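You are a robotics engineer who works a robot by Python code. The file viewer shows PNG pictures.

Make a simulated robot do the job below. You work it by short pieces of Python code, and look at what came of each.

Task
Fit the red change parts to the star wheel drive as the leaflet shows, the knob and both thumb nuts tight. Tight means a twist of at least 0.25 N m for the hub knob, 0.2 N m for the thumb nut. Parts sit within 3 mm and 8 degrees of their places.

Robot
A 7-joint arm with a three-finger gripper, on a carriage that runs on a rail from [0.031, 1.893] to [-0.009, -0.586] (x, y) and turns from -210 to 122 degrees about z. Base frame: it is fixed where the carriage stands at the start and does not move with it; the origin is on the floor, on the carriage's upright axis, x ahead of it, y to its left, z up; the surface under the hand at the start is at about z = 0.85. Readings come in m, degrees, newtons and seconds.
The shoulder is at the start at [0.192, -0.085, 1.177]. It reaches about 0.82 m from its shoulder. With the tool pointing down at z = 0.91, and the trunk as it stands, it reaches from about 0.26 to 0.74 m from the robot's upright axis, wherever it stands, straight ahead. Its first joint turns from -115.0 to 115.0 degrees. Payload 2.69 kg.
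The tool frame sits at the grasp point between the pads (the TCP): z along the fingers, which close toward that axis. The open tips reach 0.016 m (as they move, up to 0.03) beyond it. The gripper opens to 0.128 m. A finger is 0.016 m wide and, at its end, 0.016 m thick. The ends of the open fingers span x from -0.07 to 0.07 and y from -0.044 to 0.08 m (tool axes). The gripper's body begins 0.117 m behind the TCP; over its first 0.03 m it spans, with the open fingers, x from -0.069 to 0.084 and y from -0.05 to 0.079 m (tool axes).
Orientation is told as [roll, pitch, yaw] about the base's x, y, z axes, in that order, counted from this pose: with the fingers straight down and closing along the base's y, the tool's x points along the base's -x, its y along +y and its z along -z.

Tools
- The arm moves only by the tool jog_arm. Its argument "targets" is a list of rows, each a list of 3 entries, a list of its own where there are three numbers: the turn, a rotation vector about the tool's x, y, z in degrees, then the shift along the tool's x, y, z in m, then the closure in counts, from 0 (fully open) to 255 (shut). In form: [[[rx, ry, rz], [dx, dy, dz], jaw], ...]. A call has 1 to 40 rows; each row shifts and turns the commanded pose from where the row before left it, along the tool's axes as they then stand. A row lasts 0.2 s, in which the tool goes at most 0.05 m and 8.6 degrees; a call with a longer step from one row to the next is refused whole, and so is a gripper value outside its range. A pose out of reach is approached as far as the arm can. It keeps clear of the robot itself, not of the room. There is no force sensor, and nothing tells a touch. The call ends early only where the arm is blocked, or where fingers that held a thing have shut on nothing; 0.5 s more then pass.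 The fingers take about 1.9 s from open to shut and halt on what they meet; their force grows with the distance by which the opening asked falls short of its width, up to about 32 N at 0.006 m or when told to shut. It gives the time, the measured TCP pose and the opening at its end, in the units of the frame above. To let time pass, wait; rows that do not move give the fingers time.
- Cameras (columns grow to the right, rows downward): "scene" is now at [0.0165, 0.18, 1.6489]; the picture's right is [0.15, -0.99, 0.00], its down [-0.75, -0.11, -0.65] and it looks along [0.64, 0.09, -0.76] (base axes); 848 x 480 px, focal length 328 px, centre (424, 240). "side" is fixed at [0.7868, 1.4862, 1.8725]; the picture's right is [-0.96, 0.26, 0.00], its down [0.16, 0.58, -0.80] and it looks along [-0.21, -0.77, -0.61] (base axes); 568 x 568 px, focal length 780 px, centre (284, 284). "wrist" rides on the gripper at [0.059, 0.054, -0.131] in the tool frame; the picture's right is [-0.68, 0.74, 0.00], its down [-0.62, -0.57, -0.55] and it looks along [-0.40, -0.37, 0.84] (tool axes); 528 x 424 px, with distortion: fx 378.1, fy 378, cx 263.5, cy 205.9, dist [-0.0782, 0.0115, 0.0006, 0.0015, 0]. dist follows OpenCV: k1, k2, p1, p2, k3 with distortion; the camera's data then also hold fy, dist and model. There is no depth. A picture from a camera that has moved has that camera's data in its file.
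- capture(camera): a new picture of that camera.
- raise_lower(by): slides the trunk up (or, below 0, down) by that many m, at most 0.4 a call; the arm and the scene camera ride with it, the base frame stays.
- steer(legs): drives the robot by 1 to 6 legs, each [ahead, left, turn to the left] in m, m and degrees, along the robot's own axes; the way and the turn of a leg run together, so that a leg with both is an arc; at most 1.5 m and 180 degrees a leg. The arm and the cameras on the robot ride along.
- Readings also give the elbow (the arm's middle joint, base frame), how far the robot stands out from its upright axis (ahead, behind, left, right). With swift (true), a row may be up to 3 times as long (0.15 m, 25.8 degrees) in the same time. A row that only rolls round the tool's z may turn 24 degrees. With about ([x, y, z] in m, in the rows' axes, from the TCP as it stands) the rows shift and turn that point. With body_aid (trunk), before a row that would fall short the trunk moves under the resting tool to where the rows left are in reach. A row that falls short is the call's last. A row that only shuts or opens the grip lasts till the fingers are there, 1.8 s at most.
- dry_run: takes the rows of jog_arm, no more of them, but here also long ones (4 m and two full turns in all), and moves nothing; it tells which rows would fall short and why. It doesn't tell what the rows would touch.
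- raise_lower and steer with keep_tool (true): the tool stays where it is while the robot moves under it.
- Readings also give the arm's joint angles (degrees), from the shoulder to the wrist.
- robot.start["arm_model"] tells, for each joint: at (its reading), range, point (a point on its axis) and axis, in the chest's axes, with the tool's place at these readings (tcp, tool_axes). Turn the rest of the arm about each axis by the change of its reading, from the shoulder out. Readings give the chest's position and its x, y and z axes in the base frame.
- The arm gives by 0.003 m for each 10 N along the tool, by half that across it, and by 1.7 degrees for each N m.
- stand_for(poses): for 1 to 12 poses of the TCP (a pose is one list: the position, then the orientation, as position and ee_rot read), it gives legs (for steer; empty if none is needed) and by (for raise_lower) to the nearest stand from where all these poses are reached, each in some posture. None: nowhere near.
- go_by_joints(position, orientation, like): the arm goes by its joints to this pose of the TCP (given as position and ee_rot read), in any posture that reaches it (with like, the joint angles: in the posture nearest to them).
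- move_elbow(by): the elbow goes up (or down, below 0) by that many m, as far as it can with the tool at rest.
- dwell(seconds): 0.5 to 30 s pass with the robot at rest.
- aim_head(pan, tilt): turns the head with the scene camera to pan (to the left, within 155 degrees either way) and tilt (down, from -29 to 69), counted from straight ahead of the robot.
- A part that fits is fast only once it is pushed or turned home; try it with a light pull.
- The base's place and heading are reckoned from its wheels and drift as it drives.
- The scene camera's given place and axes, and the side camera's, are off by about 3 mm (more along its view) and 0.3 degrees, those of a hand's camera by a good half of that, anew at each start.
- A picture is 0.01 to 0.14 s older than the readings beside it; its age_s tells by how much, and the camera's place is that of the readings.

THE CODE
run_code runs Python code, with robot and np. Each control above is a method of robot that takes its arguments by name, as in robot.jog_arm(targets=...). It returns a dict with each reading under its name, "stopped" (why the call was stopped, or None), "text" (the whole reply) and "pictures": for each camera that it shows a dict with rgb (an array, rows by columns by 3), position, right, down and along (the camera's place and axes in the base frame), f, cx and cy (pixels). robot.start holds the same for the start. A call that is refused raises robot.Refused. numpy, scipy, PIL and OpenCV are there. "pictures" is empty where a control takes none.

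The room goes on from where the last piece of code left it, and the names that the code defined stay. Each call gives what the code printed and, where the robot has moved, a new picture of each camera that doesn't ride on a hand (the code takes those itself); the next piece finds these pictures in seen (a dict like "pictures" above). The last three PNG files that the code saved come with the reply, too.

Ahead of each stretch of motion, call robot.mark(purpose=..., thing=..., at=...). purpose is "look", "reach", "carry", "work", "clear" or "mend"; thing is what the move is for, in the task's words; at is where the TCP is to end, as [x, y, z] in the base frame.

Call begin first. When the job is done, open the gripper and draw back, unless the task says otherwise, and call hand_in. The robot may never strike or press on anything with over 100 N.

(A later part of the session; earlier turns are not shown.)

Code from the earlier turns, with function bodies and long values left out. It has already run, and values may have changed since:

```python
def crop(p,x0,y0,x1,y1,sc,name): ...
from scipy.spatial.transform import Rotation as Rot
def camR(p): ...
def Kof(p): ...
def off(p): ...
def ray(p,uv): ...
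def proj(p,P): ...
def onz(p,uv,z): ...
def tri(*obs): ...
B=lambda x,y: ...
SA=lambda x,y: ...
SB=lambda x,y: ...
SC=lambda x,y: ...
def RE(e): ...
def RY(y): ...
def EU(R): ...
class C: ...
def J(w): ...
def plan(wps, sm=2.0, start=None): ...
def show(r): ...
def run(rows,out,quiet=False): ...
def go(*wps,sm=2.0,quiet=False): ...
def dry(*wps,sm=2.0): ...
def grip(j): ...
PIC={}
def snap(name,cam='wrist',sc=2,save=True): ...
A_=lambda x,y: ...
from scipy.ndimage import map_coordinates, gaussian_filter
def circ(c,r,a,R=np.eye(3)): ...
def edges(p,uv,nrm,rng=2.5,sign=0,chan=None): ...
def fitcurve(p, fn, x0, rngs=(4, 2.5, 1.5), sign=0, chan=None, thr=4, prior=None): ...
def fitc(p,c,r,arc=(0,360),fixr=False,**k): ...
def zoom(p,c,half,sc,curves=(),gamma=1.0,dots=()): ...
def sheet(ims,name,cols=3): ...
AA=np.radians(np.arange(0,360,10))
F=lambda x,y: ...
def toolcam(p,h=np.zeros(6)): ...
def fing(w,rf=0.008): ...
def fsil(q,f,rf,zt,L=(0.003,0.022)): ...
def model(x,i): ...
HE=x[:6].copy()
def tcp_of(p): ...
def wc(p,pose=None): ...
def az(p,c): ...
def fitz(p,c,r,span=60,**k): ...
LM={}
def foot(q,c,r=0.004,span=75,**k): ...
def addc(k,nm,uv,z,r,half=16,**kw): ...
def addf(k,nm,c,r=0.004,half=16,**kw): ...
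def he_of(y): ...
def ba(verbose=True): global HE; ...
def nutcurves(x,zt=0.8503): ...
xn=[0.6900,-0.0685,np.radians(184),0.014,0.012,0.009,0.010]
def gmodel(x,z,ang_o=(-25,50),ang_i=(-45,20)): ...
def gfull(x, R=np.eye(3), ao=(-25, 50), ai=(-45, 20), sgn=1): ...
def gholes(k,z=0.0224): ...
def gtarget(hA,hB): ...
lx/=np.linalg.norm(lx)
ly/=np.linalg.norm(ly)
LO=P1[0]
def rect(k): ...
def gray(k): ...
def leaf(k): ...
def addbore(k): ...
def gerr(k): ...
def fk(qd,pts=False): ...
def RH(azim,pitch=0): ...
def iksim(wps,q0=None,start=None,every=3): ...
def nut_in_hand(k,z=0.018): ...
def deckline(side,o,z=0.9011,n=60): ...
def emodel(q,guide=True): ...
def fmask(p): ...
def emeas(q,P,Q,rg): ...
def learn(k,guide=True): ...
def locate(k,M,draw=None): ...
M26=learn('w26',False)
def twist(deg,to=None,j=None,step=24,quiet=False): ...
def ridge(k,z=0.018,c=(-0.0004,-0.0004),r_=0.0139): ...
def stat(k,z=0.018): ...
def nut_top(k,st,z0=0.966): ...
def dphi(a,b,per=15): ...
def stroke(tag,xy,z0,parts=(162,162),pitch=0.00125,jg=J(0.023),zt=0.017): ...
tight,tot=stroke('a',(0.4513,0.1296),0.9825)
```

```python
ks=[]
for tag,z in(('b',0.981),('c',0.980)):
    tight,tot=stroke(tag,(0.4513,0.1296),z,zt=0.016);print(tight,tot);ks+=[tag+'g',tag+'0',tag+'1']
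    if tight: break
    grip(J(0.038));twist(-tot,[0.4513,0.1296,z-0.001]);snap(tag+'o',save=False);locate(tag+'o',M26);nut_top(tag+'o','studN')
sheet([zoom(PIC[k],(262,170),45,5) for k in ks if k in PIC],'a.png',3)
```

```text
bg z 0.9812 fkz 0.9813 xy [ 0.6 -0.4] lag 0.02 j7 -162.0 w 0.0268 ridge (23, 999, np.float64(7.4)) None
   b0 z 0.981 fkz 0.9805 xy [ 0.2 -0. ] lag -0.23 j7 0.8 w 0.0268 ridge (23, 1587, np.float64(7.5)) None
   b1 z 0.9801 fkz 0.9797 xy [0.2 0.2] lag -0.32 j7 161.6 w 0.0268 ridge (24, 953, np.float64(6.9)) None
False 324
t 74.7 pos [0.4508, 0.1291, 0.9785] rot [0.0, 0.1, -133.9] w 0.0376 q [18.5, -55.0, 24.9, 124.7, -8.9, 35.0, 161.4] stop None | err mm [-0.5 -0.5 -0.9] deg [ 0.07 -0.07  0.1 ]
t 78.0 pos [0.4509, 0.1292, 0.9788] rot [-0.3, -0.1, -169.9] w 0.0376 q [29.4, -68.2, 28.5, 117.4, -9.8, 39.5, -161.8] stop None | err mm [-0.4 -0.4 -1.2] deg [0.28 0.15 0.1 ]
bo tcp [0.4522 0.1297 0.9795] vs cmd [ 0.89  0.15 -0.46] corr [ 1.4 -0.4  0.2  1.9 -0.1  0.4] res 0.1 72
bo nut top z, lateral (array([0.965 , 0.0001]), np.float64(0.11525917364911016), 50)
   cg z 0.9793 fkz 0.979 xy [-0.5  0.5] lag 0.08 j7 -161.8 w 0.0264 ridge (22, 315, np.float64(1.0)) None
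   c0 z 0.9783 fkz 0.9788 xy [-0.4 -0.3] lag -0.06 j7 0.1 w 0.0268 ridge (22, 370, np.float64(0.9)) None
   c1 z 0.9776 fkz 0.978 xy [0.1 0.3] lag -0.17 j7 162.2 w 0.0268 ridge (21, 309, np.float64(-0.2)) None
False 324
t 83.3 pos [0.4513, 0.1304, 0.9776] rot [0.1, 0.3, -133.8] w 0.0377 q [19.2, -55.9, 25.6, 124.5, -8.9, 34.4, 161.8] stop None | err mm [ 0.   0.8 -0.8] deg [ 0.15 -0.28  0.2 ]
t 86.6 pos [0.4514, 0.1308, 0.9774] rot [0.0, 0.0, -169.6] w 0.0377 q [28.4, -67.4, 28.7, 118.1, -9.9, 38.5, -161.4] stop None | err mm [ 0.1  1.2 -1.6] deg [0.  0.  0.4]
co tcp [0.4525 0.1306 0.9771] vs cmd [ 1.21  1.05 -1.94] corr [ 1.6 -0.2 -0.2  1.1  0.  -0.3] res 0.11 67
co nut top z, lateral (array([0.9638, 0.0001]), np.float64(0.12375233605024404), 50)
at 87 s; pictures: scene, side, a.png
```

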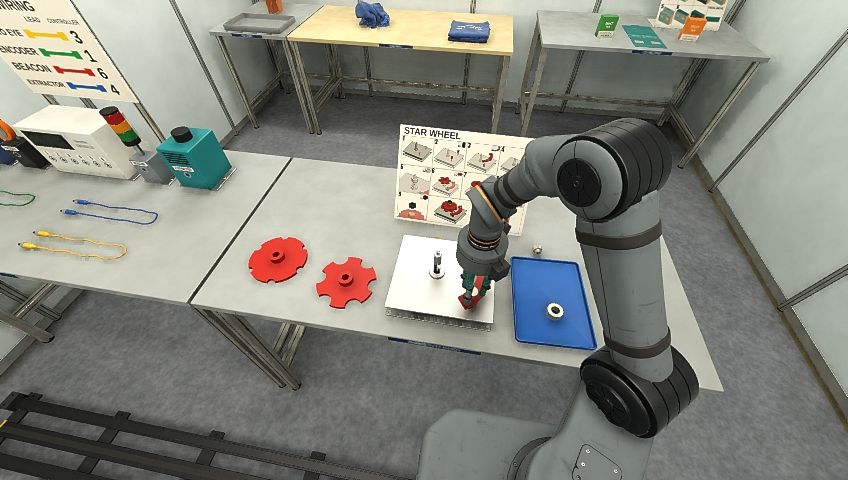

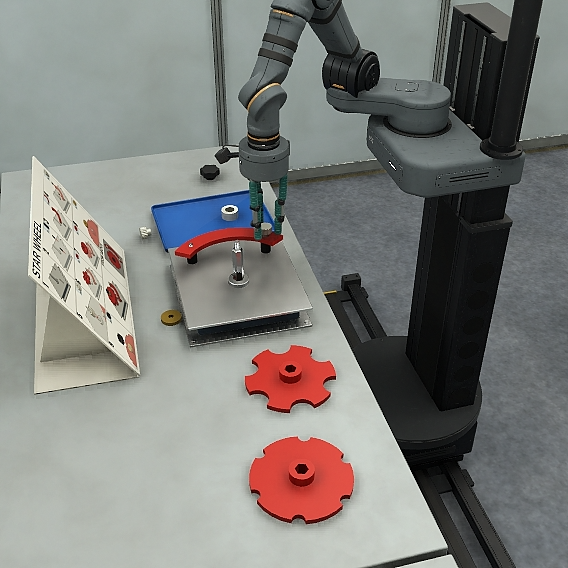

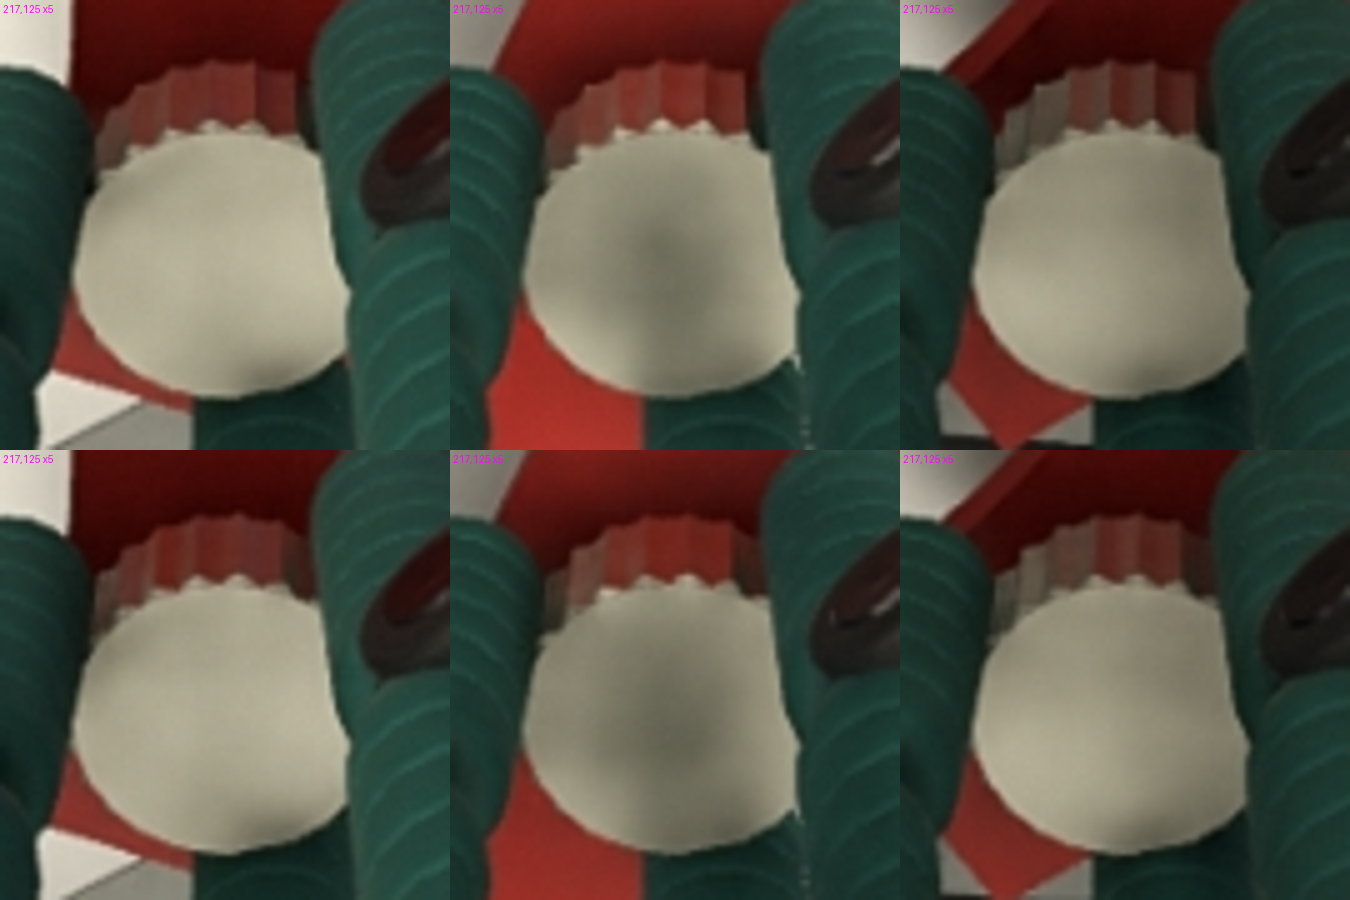

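```python
_ridge=ridge
def ridge(k,z=None): return max([_ridge(k,zz) for zz in np.arange(0.011,0.021,0.0005)],key=lambda o:o[1])
print([ridge(k) for k in('cg','c0','c1')])
tight,tot=stroke('d',(0.4513,0.1296),0.9785,parts=(67,67,67,67,53));print(tight,tot)
sheet([zoom(PIC[k],(262,170),45,5) for k in ['dg']+['d%d'%i for i in range(5)] if k in PIC],'a.png',3)
```

```text
[(23, 1750, np.float64(2.3)), (24, 1850, np.float64(2.0)), (24, 1364, np.float64(1.9))]
   dg z 0.9765 fkz 0.9768 xy [0.7 0.5] lag 0.12 j7 -161.1 w 0.0267 ridge (24, 2111, np.float64(-4.2)) None
   d0 z 0.9764 fkz 0.9766 xy [ 0.3 -0.3] lag -0.05 j7 -94.0 w 0.0267 ridge (24, 1448, np.float64(-3.9)) None
   d1 z 0.9761 fkz 0.9762 xy [ 0.9 -0.5] lag -0.1 j7 -27.2 w 0.0267 ridge (24, 2242, np.float64(-4.5)) None
   d2 z 0.9753 fkz 0.9753 xy [-0.2  0.5] lag 0.27 j7 38.9 w 0.0267 ridge (24, 1846, np.float64(4.9)) None
True 201
at 91 s; pictures: scene, side, a.png
```

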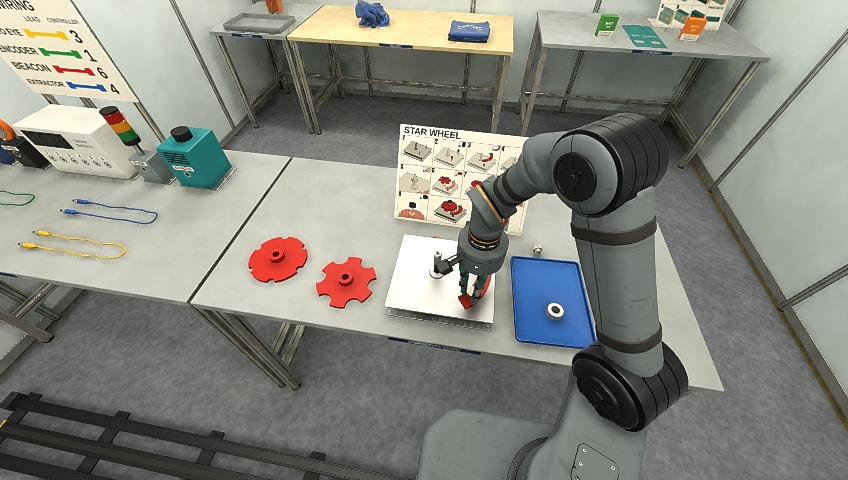

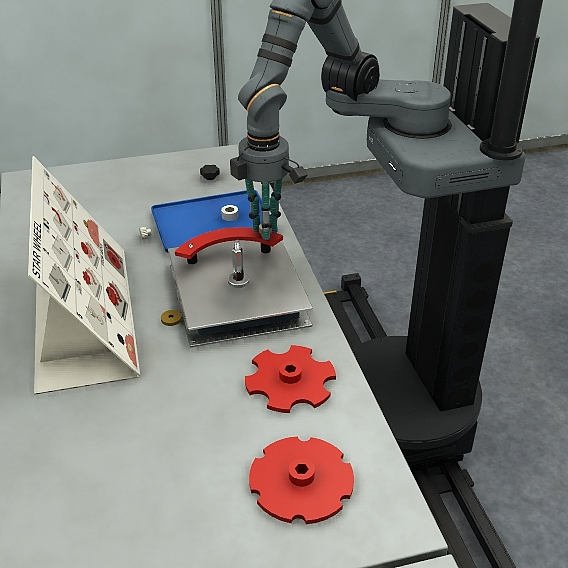

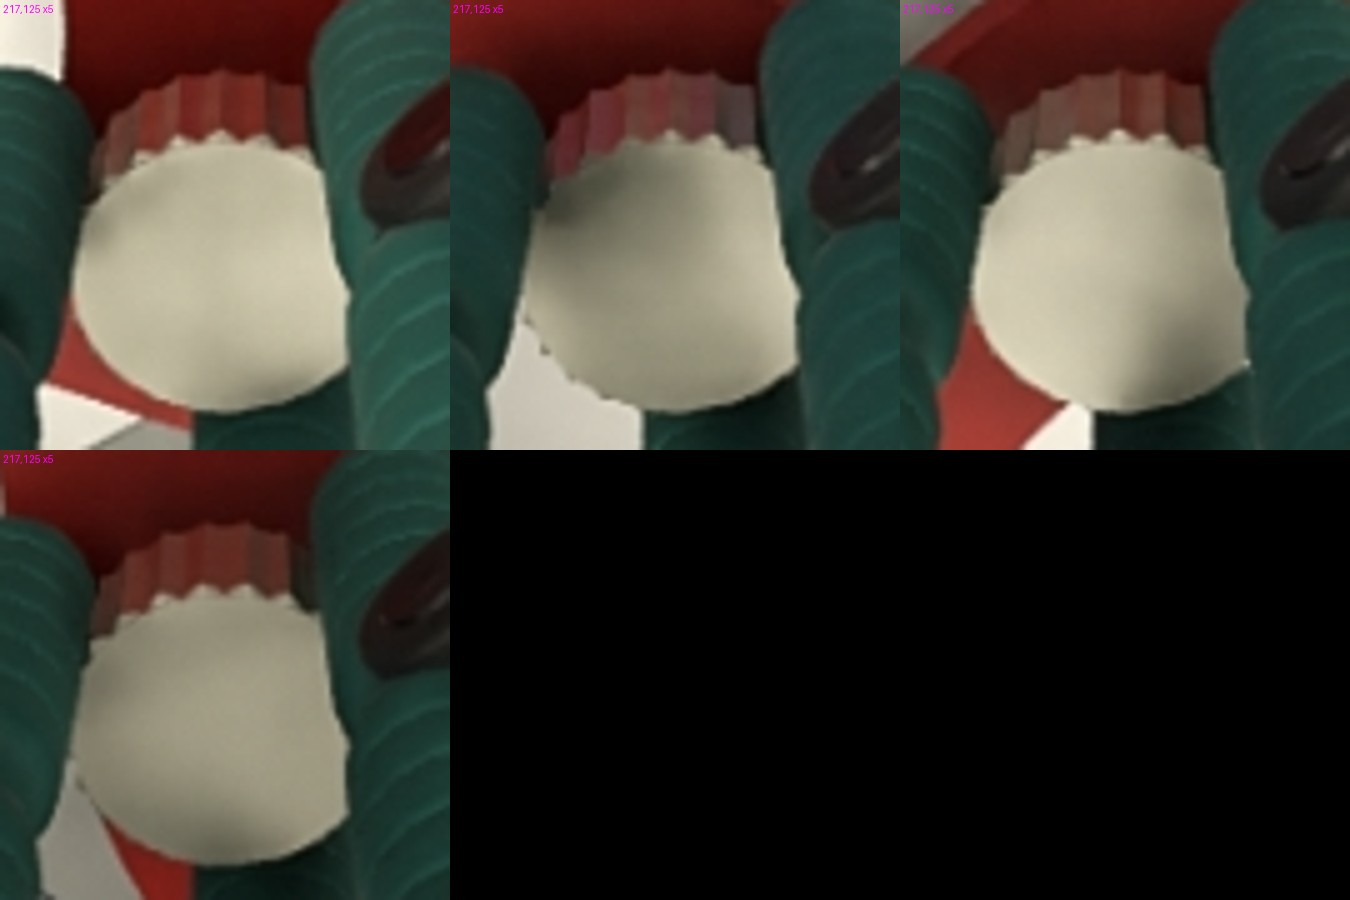

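```python
grip(255);stat('eg')
twist(22,[0.4513,0.1297,0.976],step=11,quiet=True);stat('e0');show(C.r)
print(dphi(ridge('e0')[2],ridge('eg')[2]),'(full slip would read',dphi(-22,0),')')
```

```text
t 91.4 pos [0.4511, 0.1302, 0.975] rot [0.1, -0.2, -10.8] w 0.0267 q [24.1, -62.1, 27.2, 121.2, -9.4, 36.5, 39.5] stop None | err mm [-0.2  0.6 -2.3] deg [ 0.06 -0.22  0.2 ]
   eg z 0.9761 fkz 0.9756 xy [ 0.5 -0.1] lag 0.18 j7 39.5 w 0.0267 ridge (24, 1909, np.float64(4.8)) None
   e0 z 0.9743 fkz 0.9752 xy [ 0.4 -0.1] lag 1.02 j7 60.7 w 0.0267 ridge (24, 2345, np.float64(-6.7)) None
t 92.2 pos [0.451, 0.1302, 0.9745] rot [0.1, -0.1, -31.9] w 0.0267 q [22.9, -60.7, 26.9, 122.0, -9.3, 35.9, 60.7] stop None | err mm [-0.3  0.5 -1.5] deg [ 0.03 -0.14  1.1 ]
3.5 (full slip would read -7.0 )
at 92 s; pictures: scene, side
```

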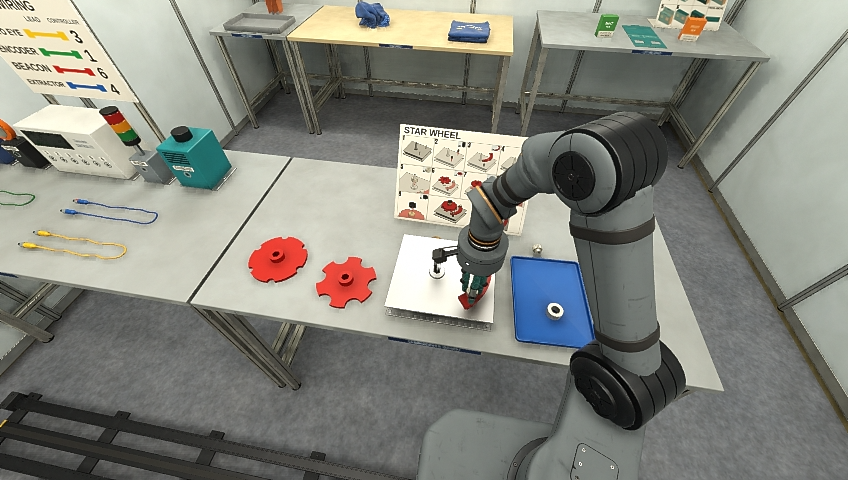

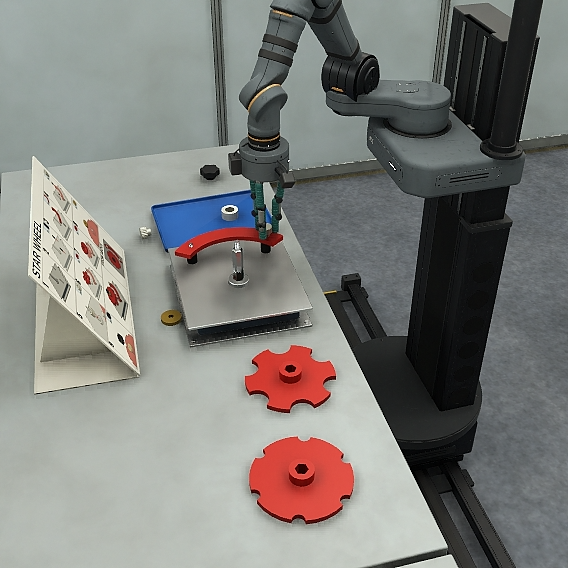

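```python
robot.mark(purpose='clear',thing='first thumb nut',at=[0.4513,0.1297,1.01])
grip(J(0.046))
robot.mark(purpose='reach',thing='lying thumb nut',at=[0.708,-0.0675,0.8825])
W=[dict(p=[C.p[0],C.p[1],1.02],v=0.03),dict(p=[0.69,-0.055,0.99],R=RY(-86),v=0.045),dict(p=[0.708,-0.0675,0.935])]
dry(*W);r=go(*W)
snap('w30',sc=2.5);q=wc('w30')
sheet([zoom(q,proj(q,[xn[0],xn[1],0.865])[0],45,9,nutcurves(xn))],'a.png')
```

```text
t 92.9 pos [0.4522, 0.1297, 0.9731] rot [0.1, -0.2, -33.1] w 0.0465 q [22.9, -60.7, 27.1, 122.2, -9.3, 35.5, 61.9] stop None | err mm [ 0.9  0.  -2.9] deg [-0.03 -0.22 -0.1 ]
12 rows: every row is in reach
t 95.8 pos [0.7077, -0.0664, 0.9342] rot [0.0, -0.1, -86.0] w 0.0465 q [16.4, -13.9, 64.5, 52.6, -20.8, 74.2, 62.6] stop None | err mm [-0.3  1.1 -0.8] deg [-0.1  -0.01  0.  ]
at 96 s; pictures: scene, side, w30.png, a.png
```

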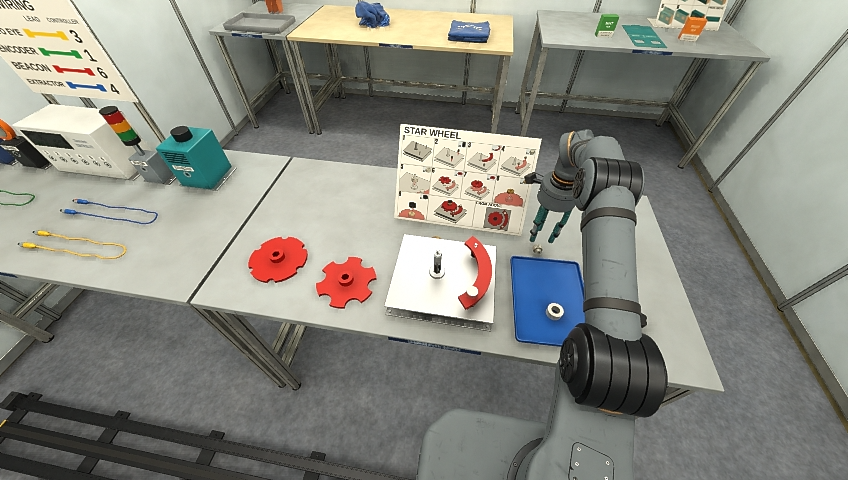

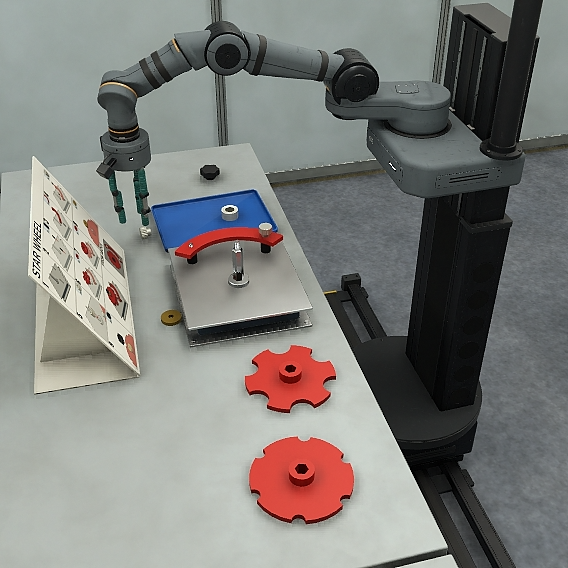

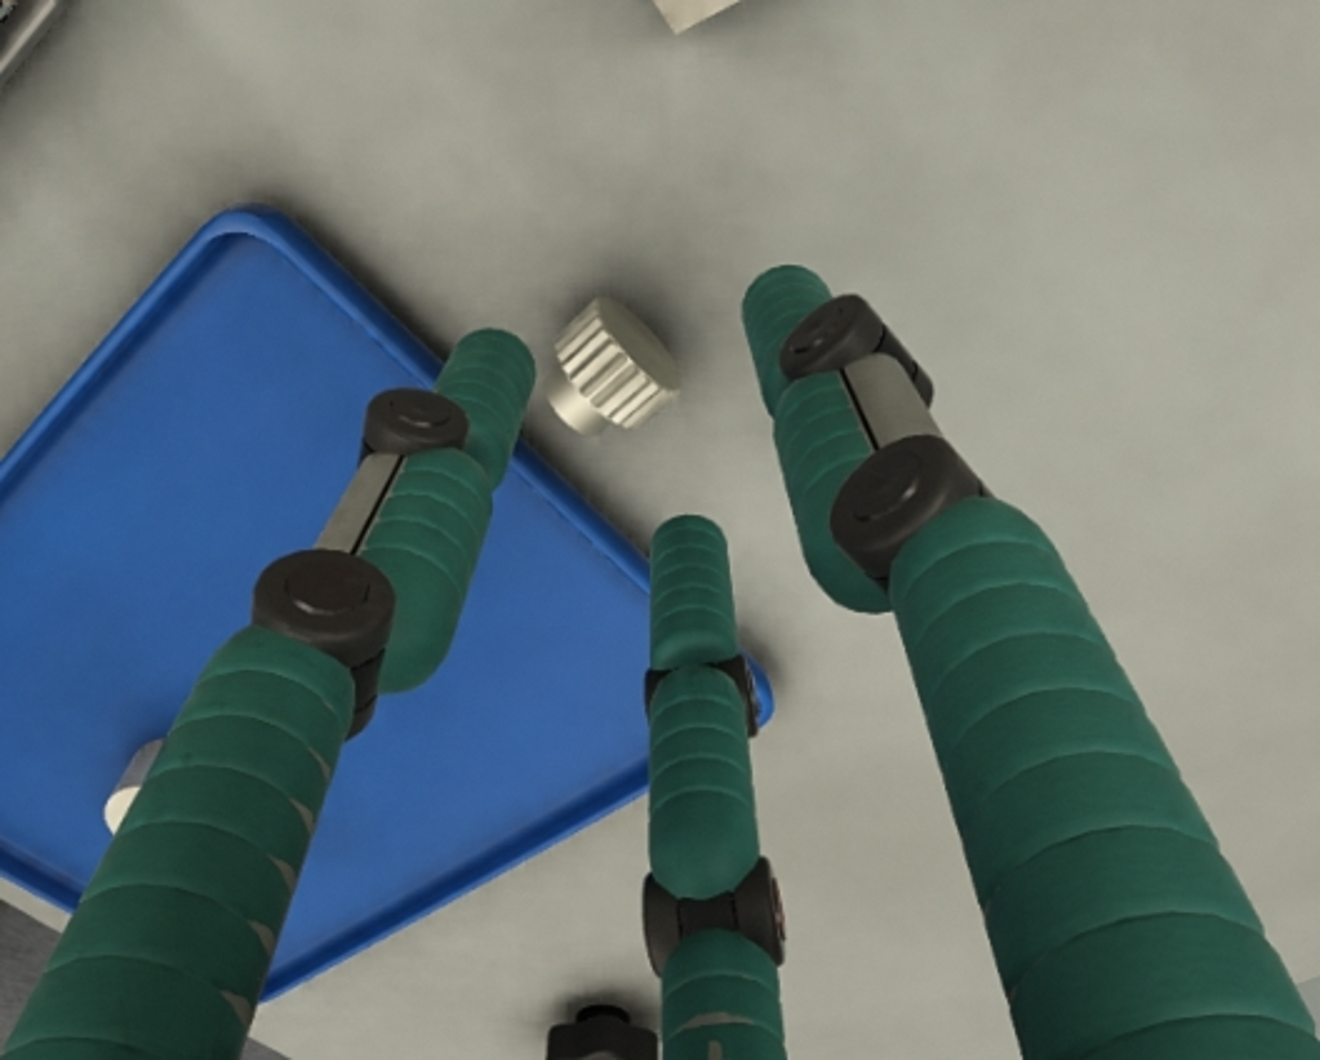

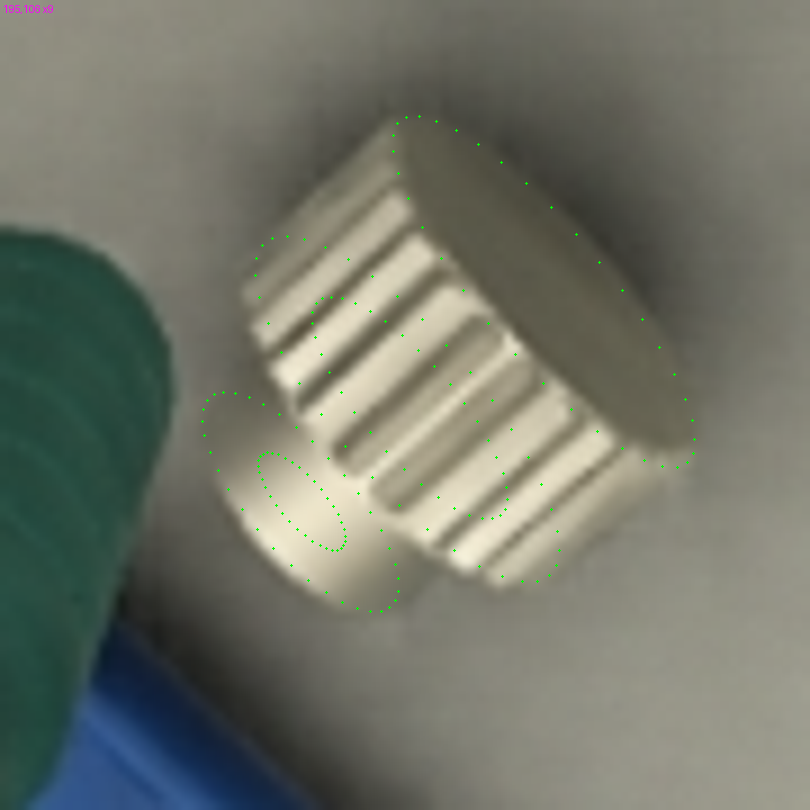

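```python
print(q['tcp']-C.p)
r=go(dict(p=[0.7081,-0.0677,0.905],v=0.02),dict(p=[0.7081,-0.0677,0.883],v=0.012))
snap('w31',save=False);q=wc('w31');loc=q['R'].T@(np.array([0.6955,-0.0681,0.8643])-q['tcp']);print(loc)
if abs(loc[0])<0.002 and abs(loc[1]+0.0127)<0.0025:
    grip(255)
snap('w32',sc=2);q2=wc('w32')
sheet([zoom(k,(245,190),50,7,nutcurves(xn)) for k in(q,q2)],'a.png')
```

```text
[-0.0006  0.0007 -0.0015]
t 97.2 pos [0.7085, -0.0668, 0.8815] rot [0.0, -0.1, -85.7] w 0.0465 q [16.1, -13.6, 70.8, 51.7, -18.5, 67.4, 64.8] stop None | err mm [ 0.4  0.9 -1.5] deg [-0.1  -0.01  0.3 ]
[ 0.0003 -0.0125  0.017 ]
t 102.4 pos [0.7089, -0.0669, 0.8826] rot [0.1, -0.1, -85.7] w 0.0309 q [16.1, -13.5, 70.8, 51.6, -18.5, 67.4, 64.8] stop None | err mm [ 0.8  0.8 -0.4] deg [-0.09 -0.11  0.3 ]
at 103 s; pictures: scene, side, w32.png, a.png
```

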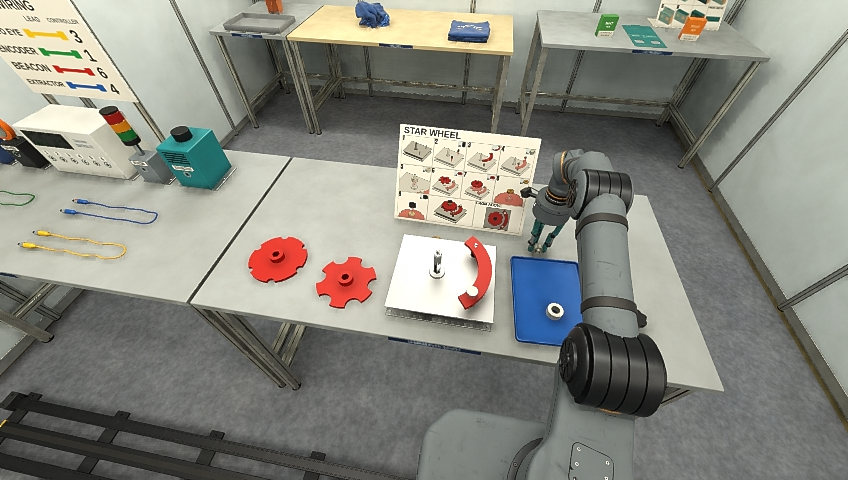

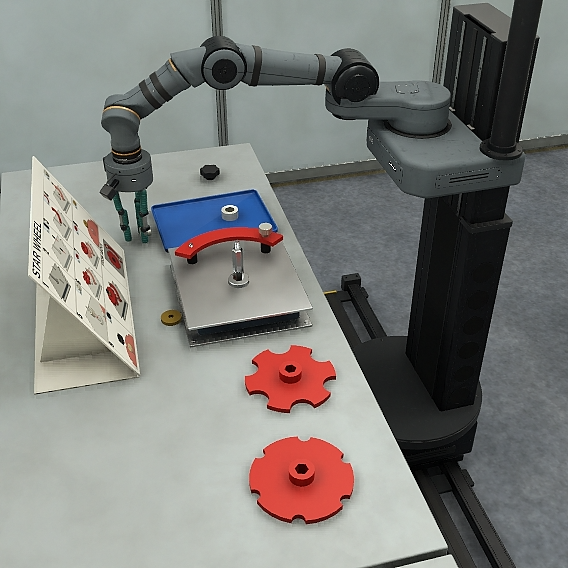

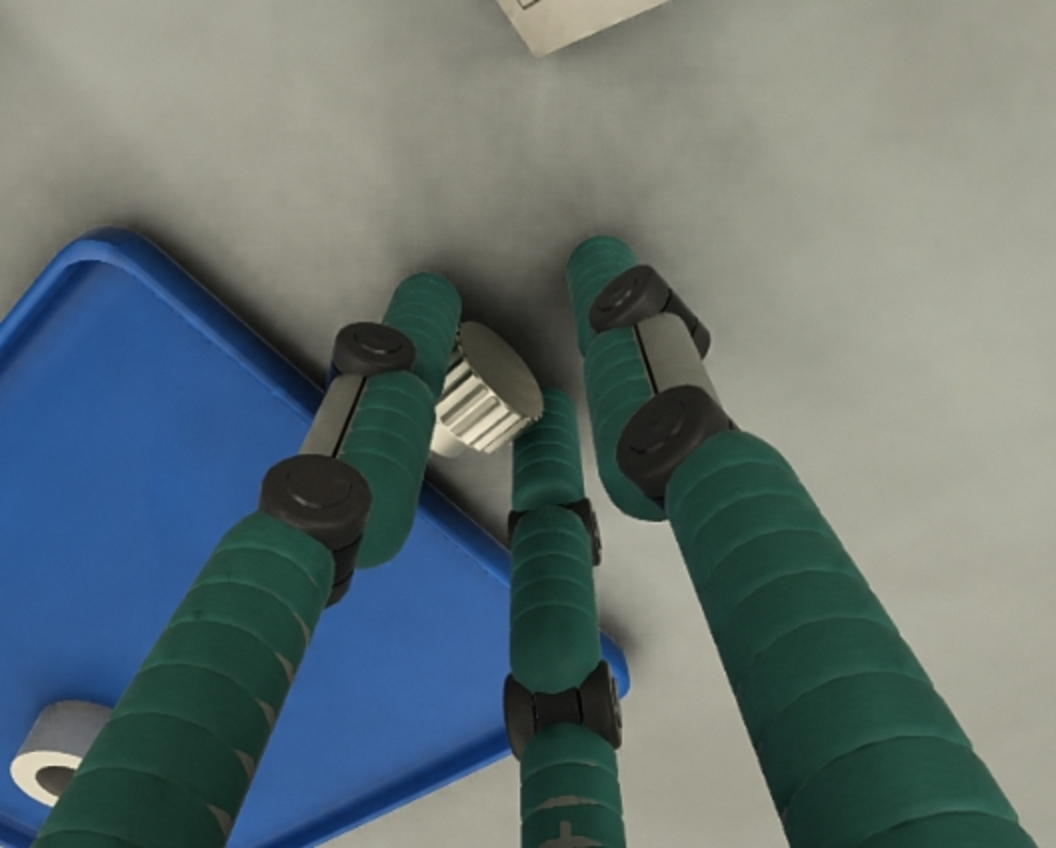

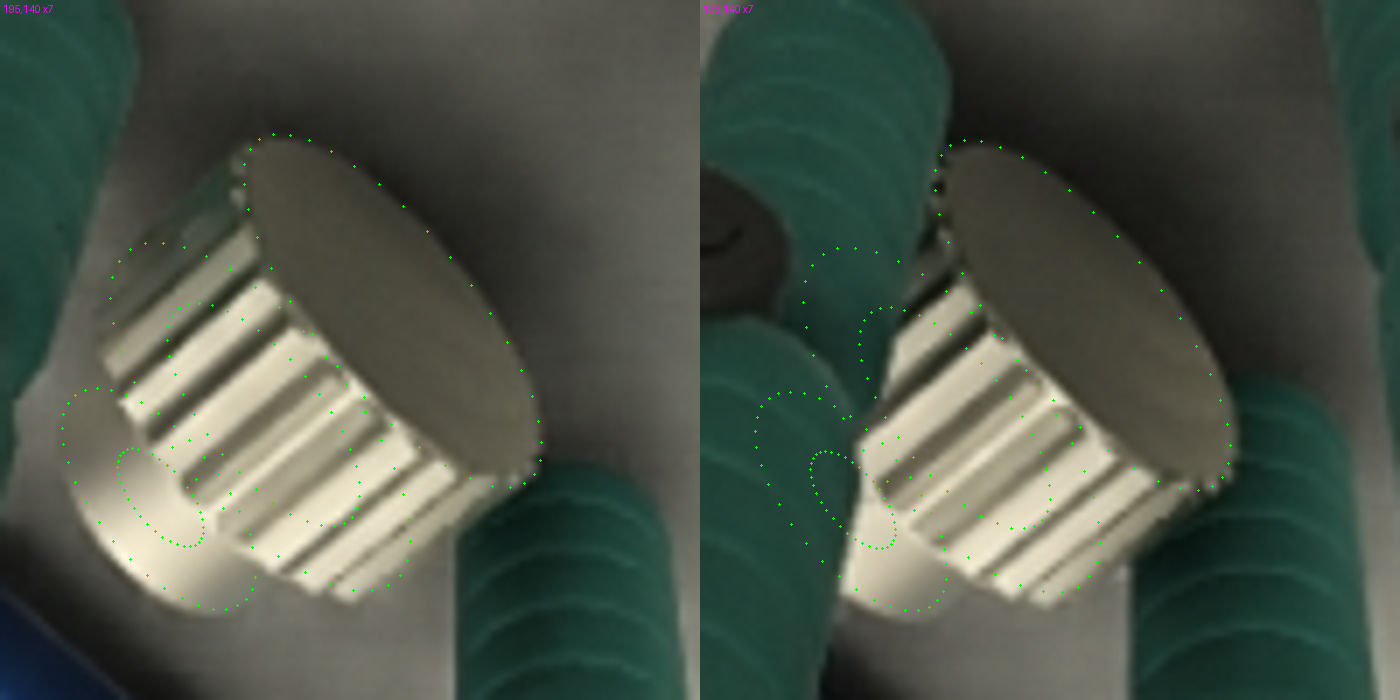

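```python
def nutpose(x):
    R=Rot.from_rotvec([x[3],0,x[4]]).as_matrix()@np.array([[1,0,0],[0,0,-1],[0,1,0.]]);return np.array(x[:3]),R   # top centre, z = toward bore
def nutfit(k,x0=(0,-0.006,0.018,0,0),r_=0.0136):
    q=toolcam(PIC[k],HE);a=np.radians(np.arange(0,360,5))
    def fn(x):
        c,R=nutpose(x);return circ(c,r_,a,R),circ(c,r_,a+.01,R)
    x,e,n=fitcurve(q,fn,x0,rngs=(3,2,1.2),prior=lambda y:[(nutpose(y)[0]+0.006*nutpose(y)[1][:,2])[0]/0.0004*0.1]*30)
    c,R=nutpose(x);print(k,'top',c,'tilt deg',np.degrees(x[3:]),e,n,'mouth',c+0.022*R[:,2])
    im=zoom(q,(245,195),42,8,[circ(c,r_,AA,R),circ(c+0.013*R[:,2],0.0145,AA,R),circ(c+0.022*R[:,2],0.009,AA,R)]);return x,im
xa,i1=nutfit('w31');xb,i2=nutfit('w32');sheet([i1,i2],'a.png')
HP=np.r_[circ([0,0,-0.117],0.055,AA),circ([0,0,-0.18],0.055,AA),circ([0,0,-0.30],0.055,AA),[[0.085,0.08,-0.115],[0.085,0.08,-0.17],[0.09,0.04,-0.12],[0.04,0.09,-0.12],[-0.06,0.06,-0.12],[-0.06,0.06,-0.16]],circ([0,0,0.03],0.033,AA),circ([0,0,-0.015],0.045,AA)]
def clear(W):
    _,out=plan(W);mz=[];ml=[]
    for p,R,j in out:
        X=p+HP@R.T;mz.append(X[:,2].min());n_=np.cross(lx,ly);d=-(X-LO)@n_*np.sign(n_[0]);m=((X-LO)@lx>-0.06)&((X-LO)@ly<0.3);ml.append(d[m].min() if m.any() else 1)
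    print('lowest',np.round(mz,3));print('leaflet',np.round(ml,3))
RB=RH(80);mouth=np.array([0,-0.028,0.018]);pB=LM['studF']-RB@mouth;print(pB)
W=[dict(p=C.p+[0,0,0.02],v=0.015),dict(p=C.p+[-0.01,0,0.09],v=0.03),dict(p=pB+[0,-0.012,0.05],R=RB,w=7),dict(p=pB+[0,0,0.03],v=0.015)]
dry(*W);clear(W);iksim(W)
```

```text
w31 top [ 0.0002 -0.0061  0.0176] tilt deg [ 0.4575 -1.3816] 0.030377463758297217 59 mouth [-0.0003 -0.0281  0.0175]
w32 top [ 0.0004 -0.0063  0.0163] tilt deg [-1.0671 -1.4348] 0.07077338263056401 58 mouth [-0.0001 -0.0283  0.0168]
[0.6106 0.1093 0.9754]
24 rows: every row is in reach
lowest [0.857 0.869 0.891 0.919 0.937 0.943 0.943 0.944 0.945 0.947 0.949 0.952 0.954 0.958 0.961 0.965 0.97  0.975 0.977 0.978 0.972 0.962 0.954 0.95 ]
leaflet [0.03  0.036 0.048 0.065 0.071 0.069 0.071 0.074 0.08  0.087 0.093 0.1   0.106 0.113 0.12  0.127 0.134 0.141 0.149 0.156 0.16  0.158 0.155 0.153]
0 [ 0.708 -0.068  0.887] [ 16. -14.  70.  52. -19.  68.  65.]
3 [ 0.702 -0.068  0.949] [ 17. -14.  61.  56. -21.  74.  63.]
6 [ 0.687 -0.046  0.98 ] [ 27. -25.  48.  78.  -1.  54.  53.]
9 [ 0.671 -0.016  0.989] [ 46. -44.  45.  91.  35.  39.  19.]
12 [0.655 0.014 0.999] [ 66. -64.  51.  89.  64.  47. -21.]
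15 [0.639 0.044 1.008] [ 76. -72.  61.  83.  73.  65. -51.]
18 [0.623 0.074 1.018] [ 77. -73.  73.  72.  69.  87. -73.]
21 [0.611 0.102 1.017] [ 73. -70.  85.  59.  63. 103. -86.]
23 [0.611 0.109 1.005] [ 71. -69.  87.  57.  64. 103. -87.]
at 105 s; pictures: scene, side, a.png
```

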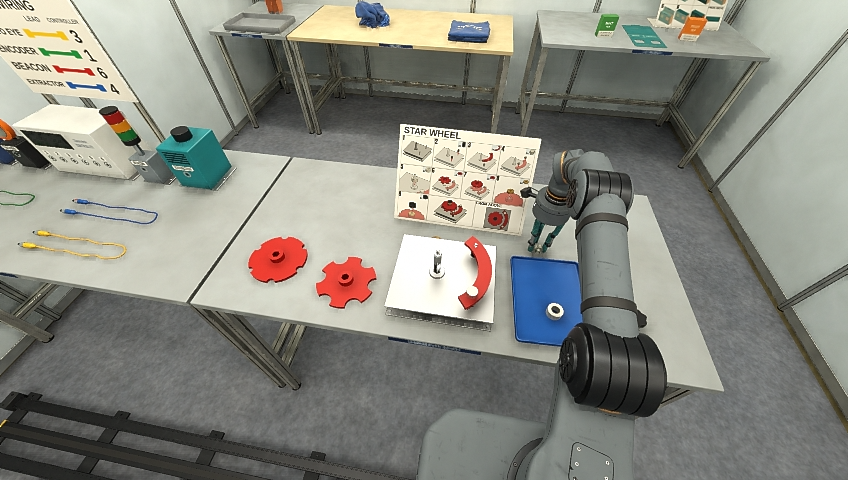

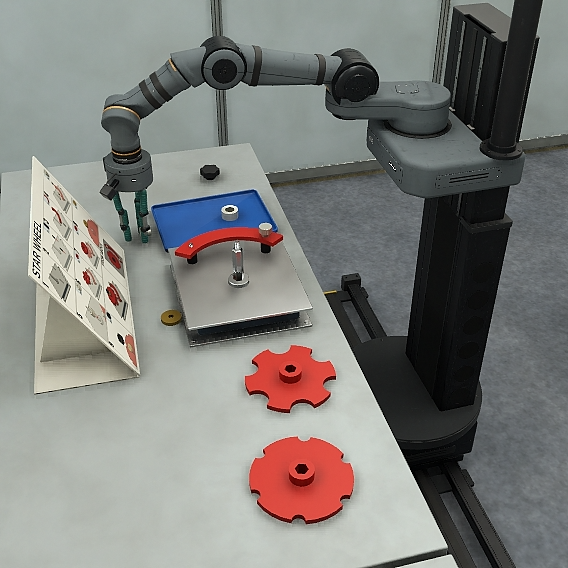

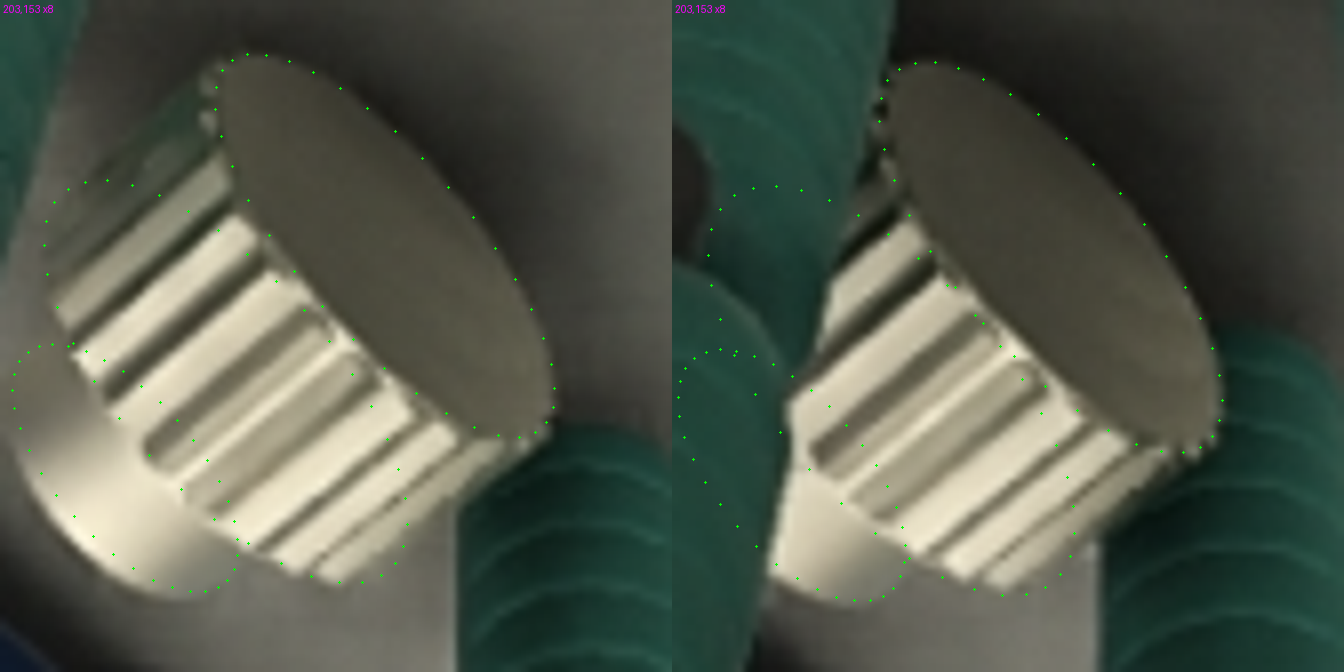

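```python
robot.mark(purpose='carry',thing='second thumb nut',at=[float(v) for v in pB])
r=go(*W);print(r['text'])
snap('w33',sc=2.5);snap('s33','side',save=False)
xb,i2=nutfit('w33',xb);sheet([i2,zoom(PIC['s33'],(191,232),32,12)],'a.png')
```

```text
t 110.0 pos [0.6106, 0.1095, 1.0046] rot [90.0, -0.1, -10.0] w 0.0309 q [72.8, -70.8, 88.6, 54.6, 64.2, 102.9, -85.7] stop None | err mm [-0.   0.2 -0.8] deg [-0.02 -0.1   0.  ]
clock: 110.0
position: [0.6106, 0.1095, 1.0046]
ee_rot: [90.0, -0.1, -10.0]
gripper_width: 0.0309
joint angles: [72.8, -70.8, 88.6, 54.6, 64.2, 102.9, -85.7]
elbow: [0.3949, -0.1607, 1.1671]
joints allow a turn about the tool's z of: [280.0, -120.0]
trunk travel left (down, up): [-0.814, 0.176]
robot x, y, heading: [-0.0007, 0.0006, 0.1]
stands out: [0.656, 0.219, 2.105, 0.798]
chest position: [-0.0006, -0.0001, 1.1969]
chest axes: [[1.0, 0.0, 0.0001], [0.0, 1.0, 0.0], [-0.0001, 0.0, 1.0]]
head pan, tilt: [8.4, 49.6]
w33 top [ 0.0002 -0.0066  0.0163] tilt deg [-1.7366 -1.6596] 0.07614633255185602 61 mouth [-0.0004 -0.0286  0.017 ]
at 111 s; pictures: scene, side, w33.png, a.png
```

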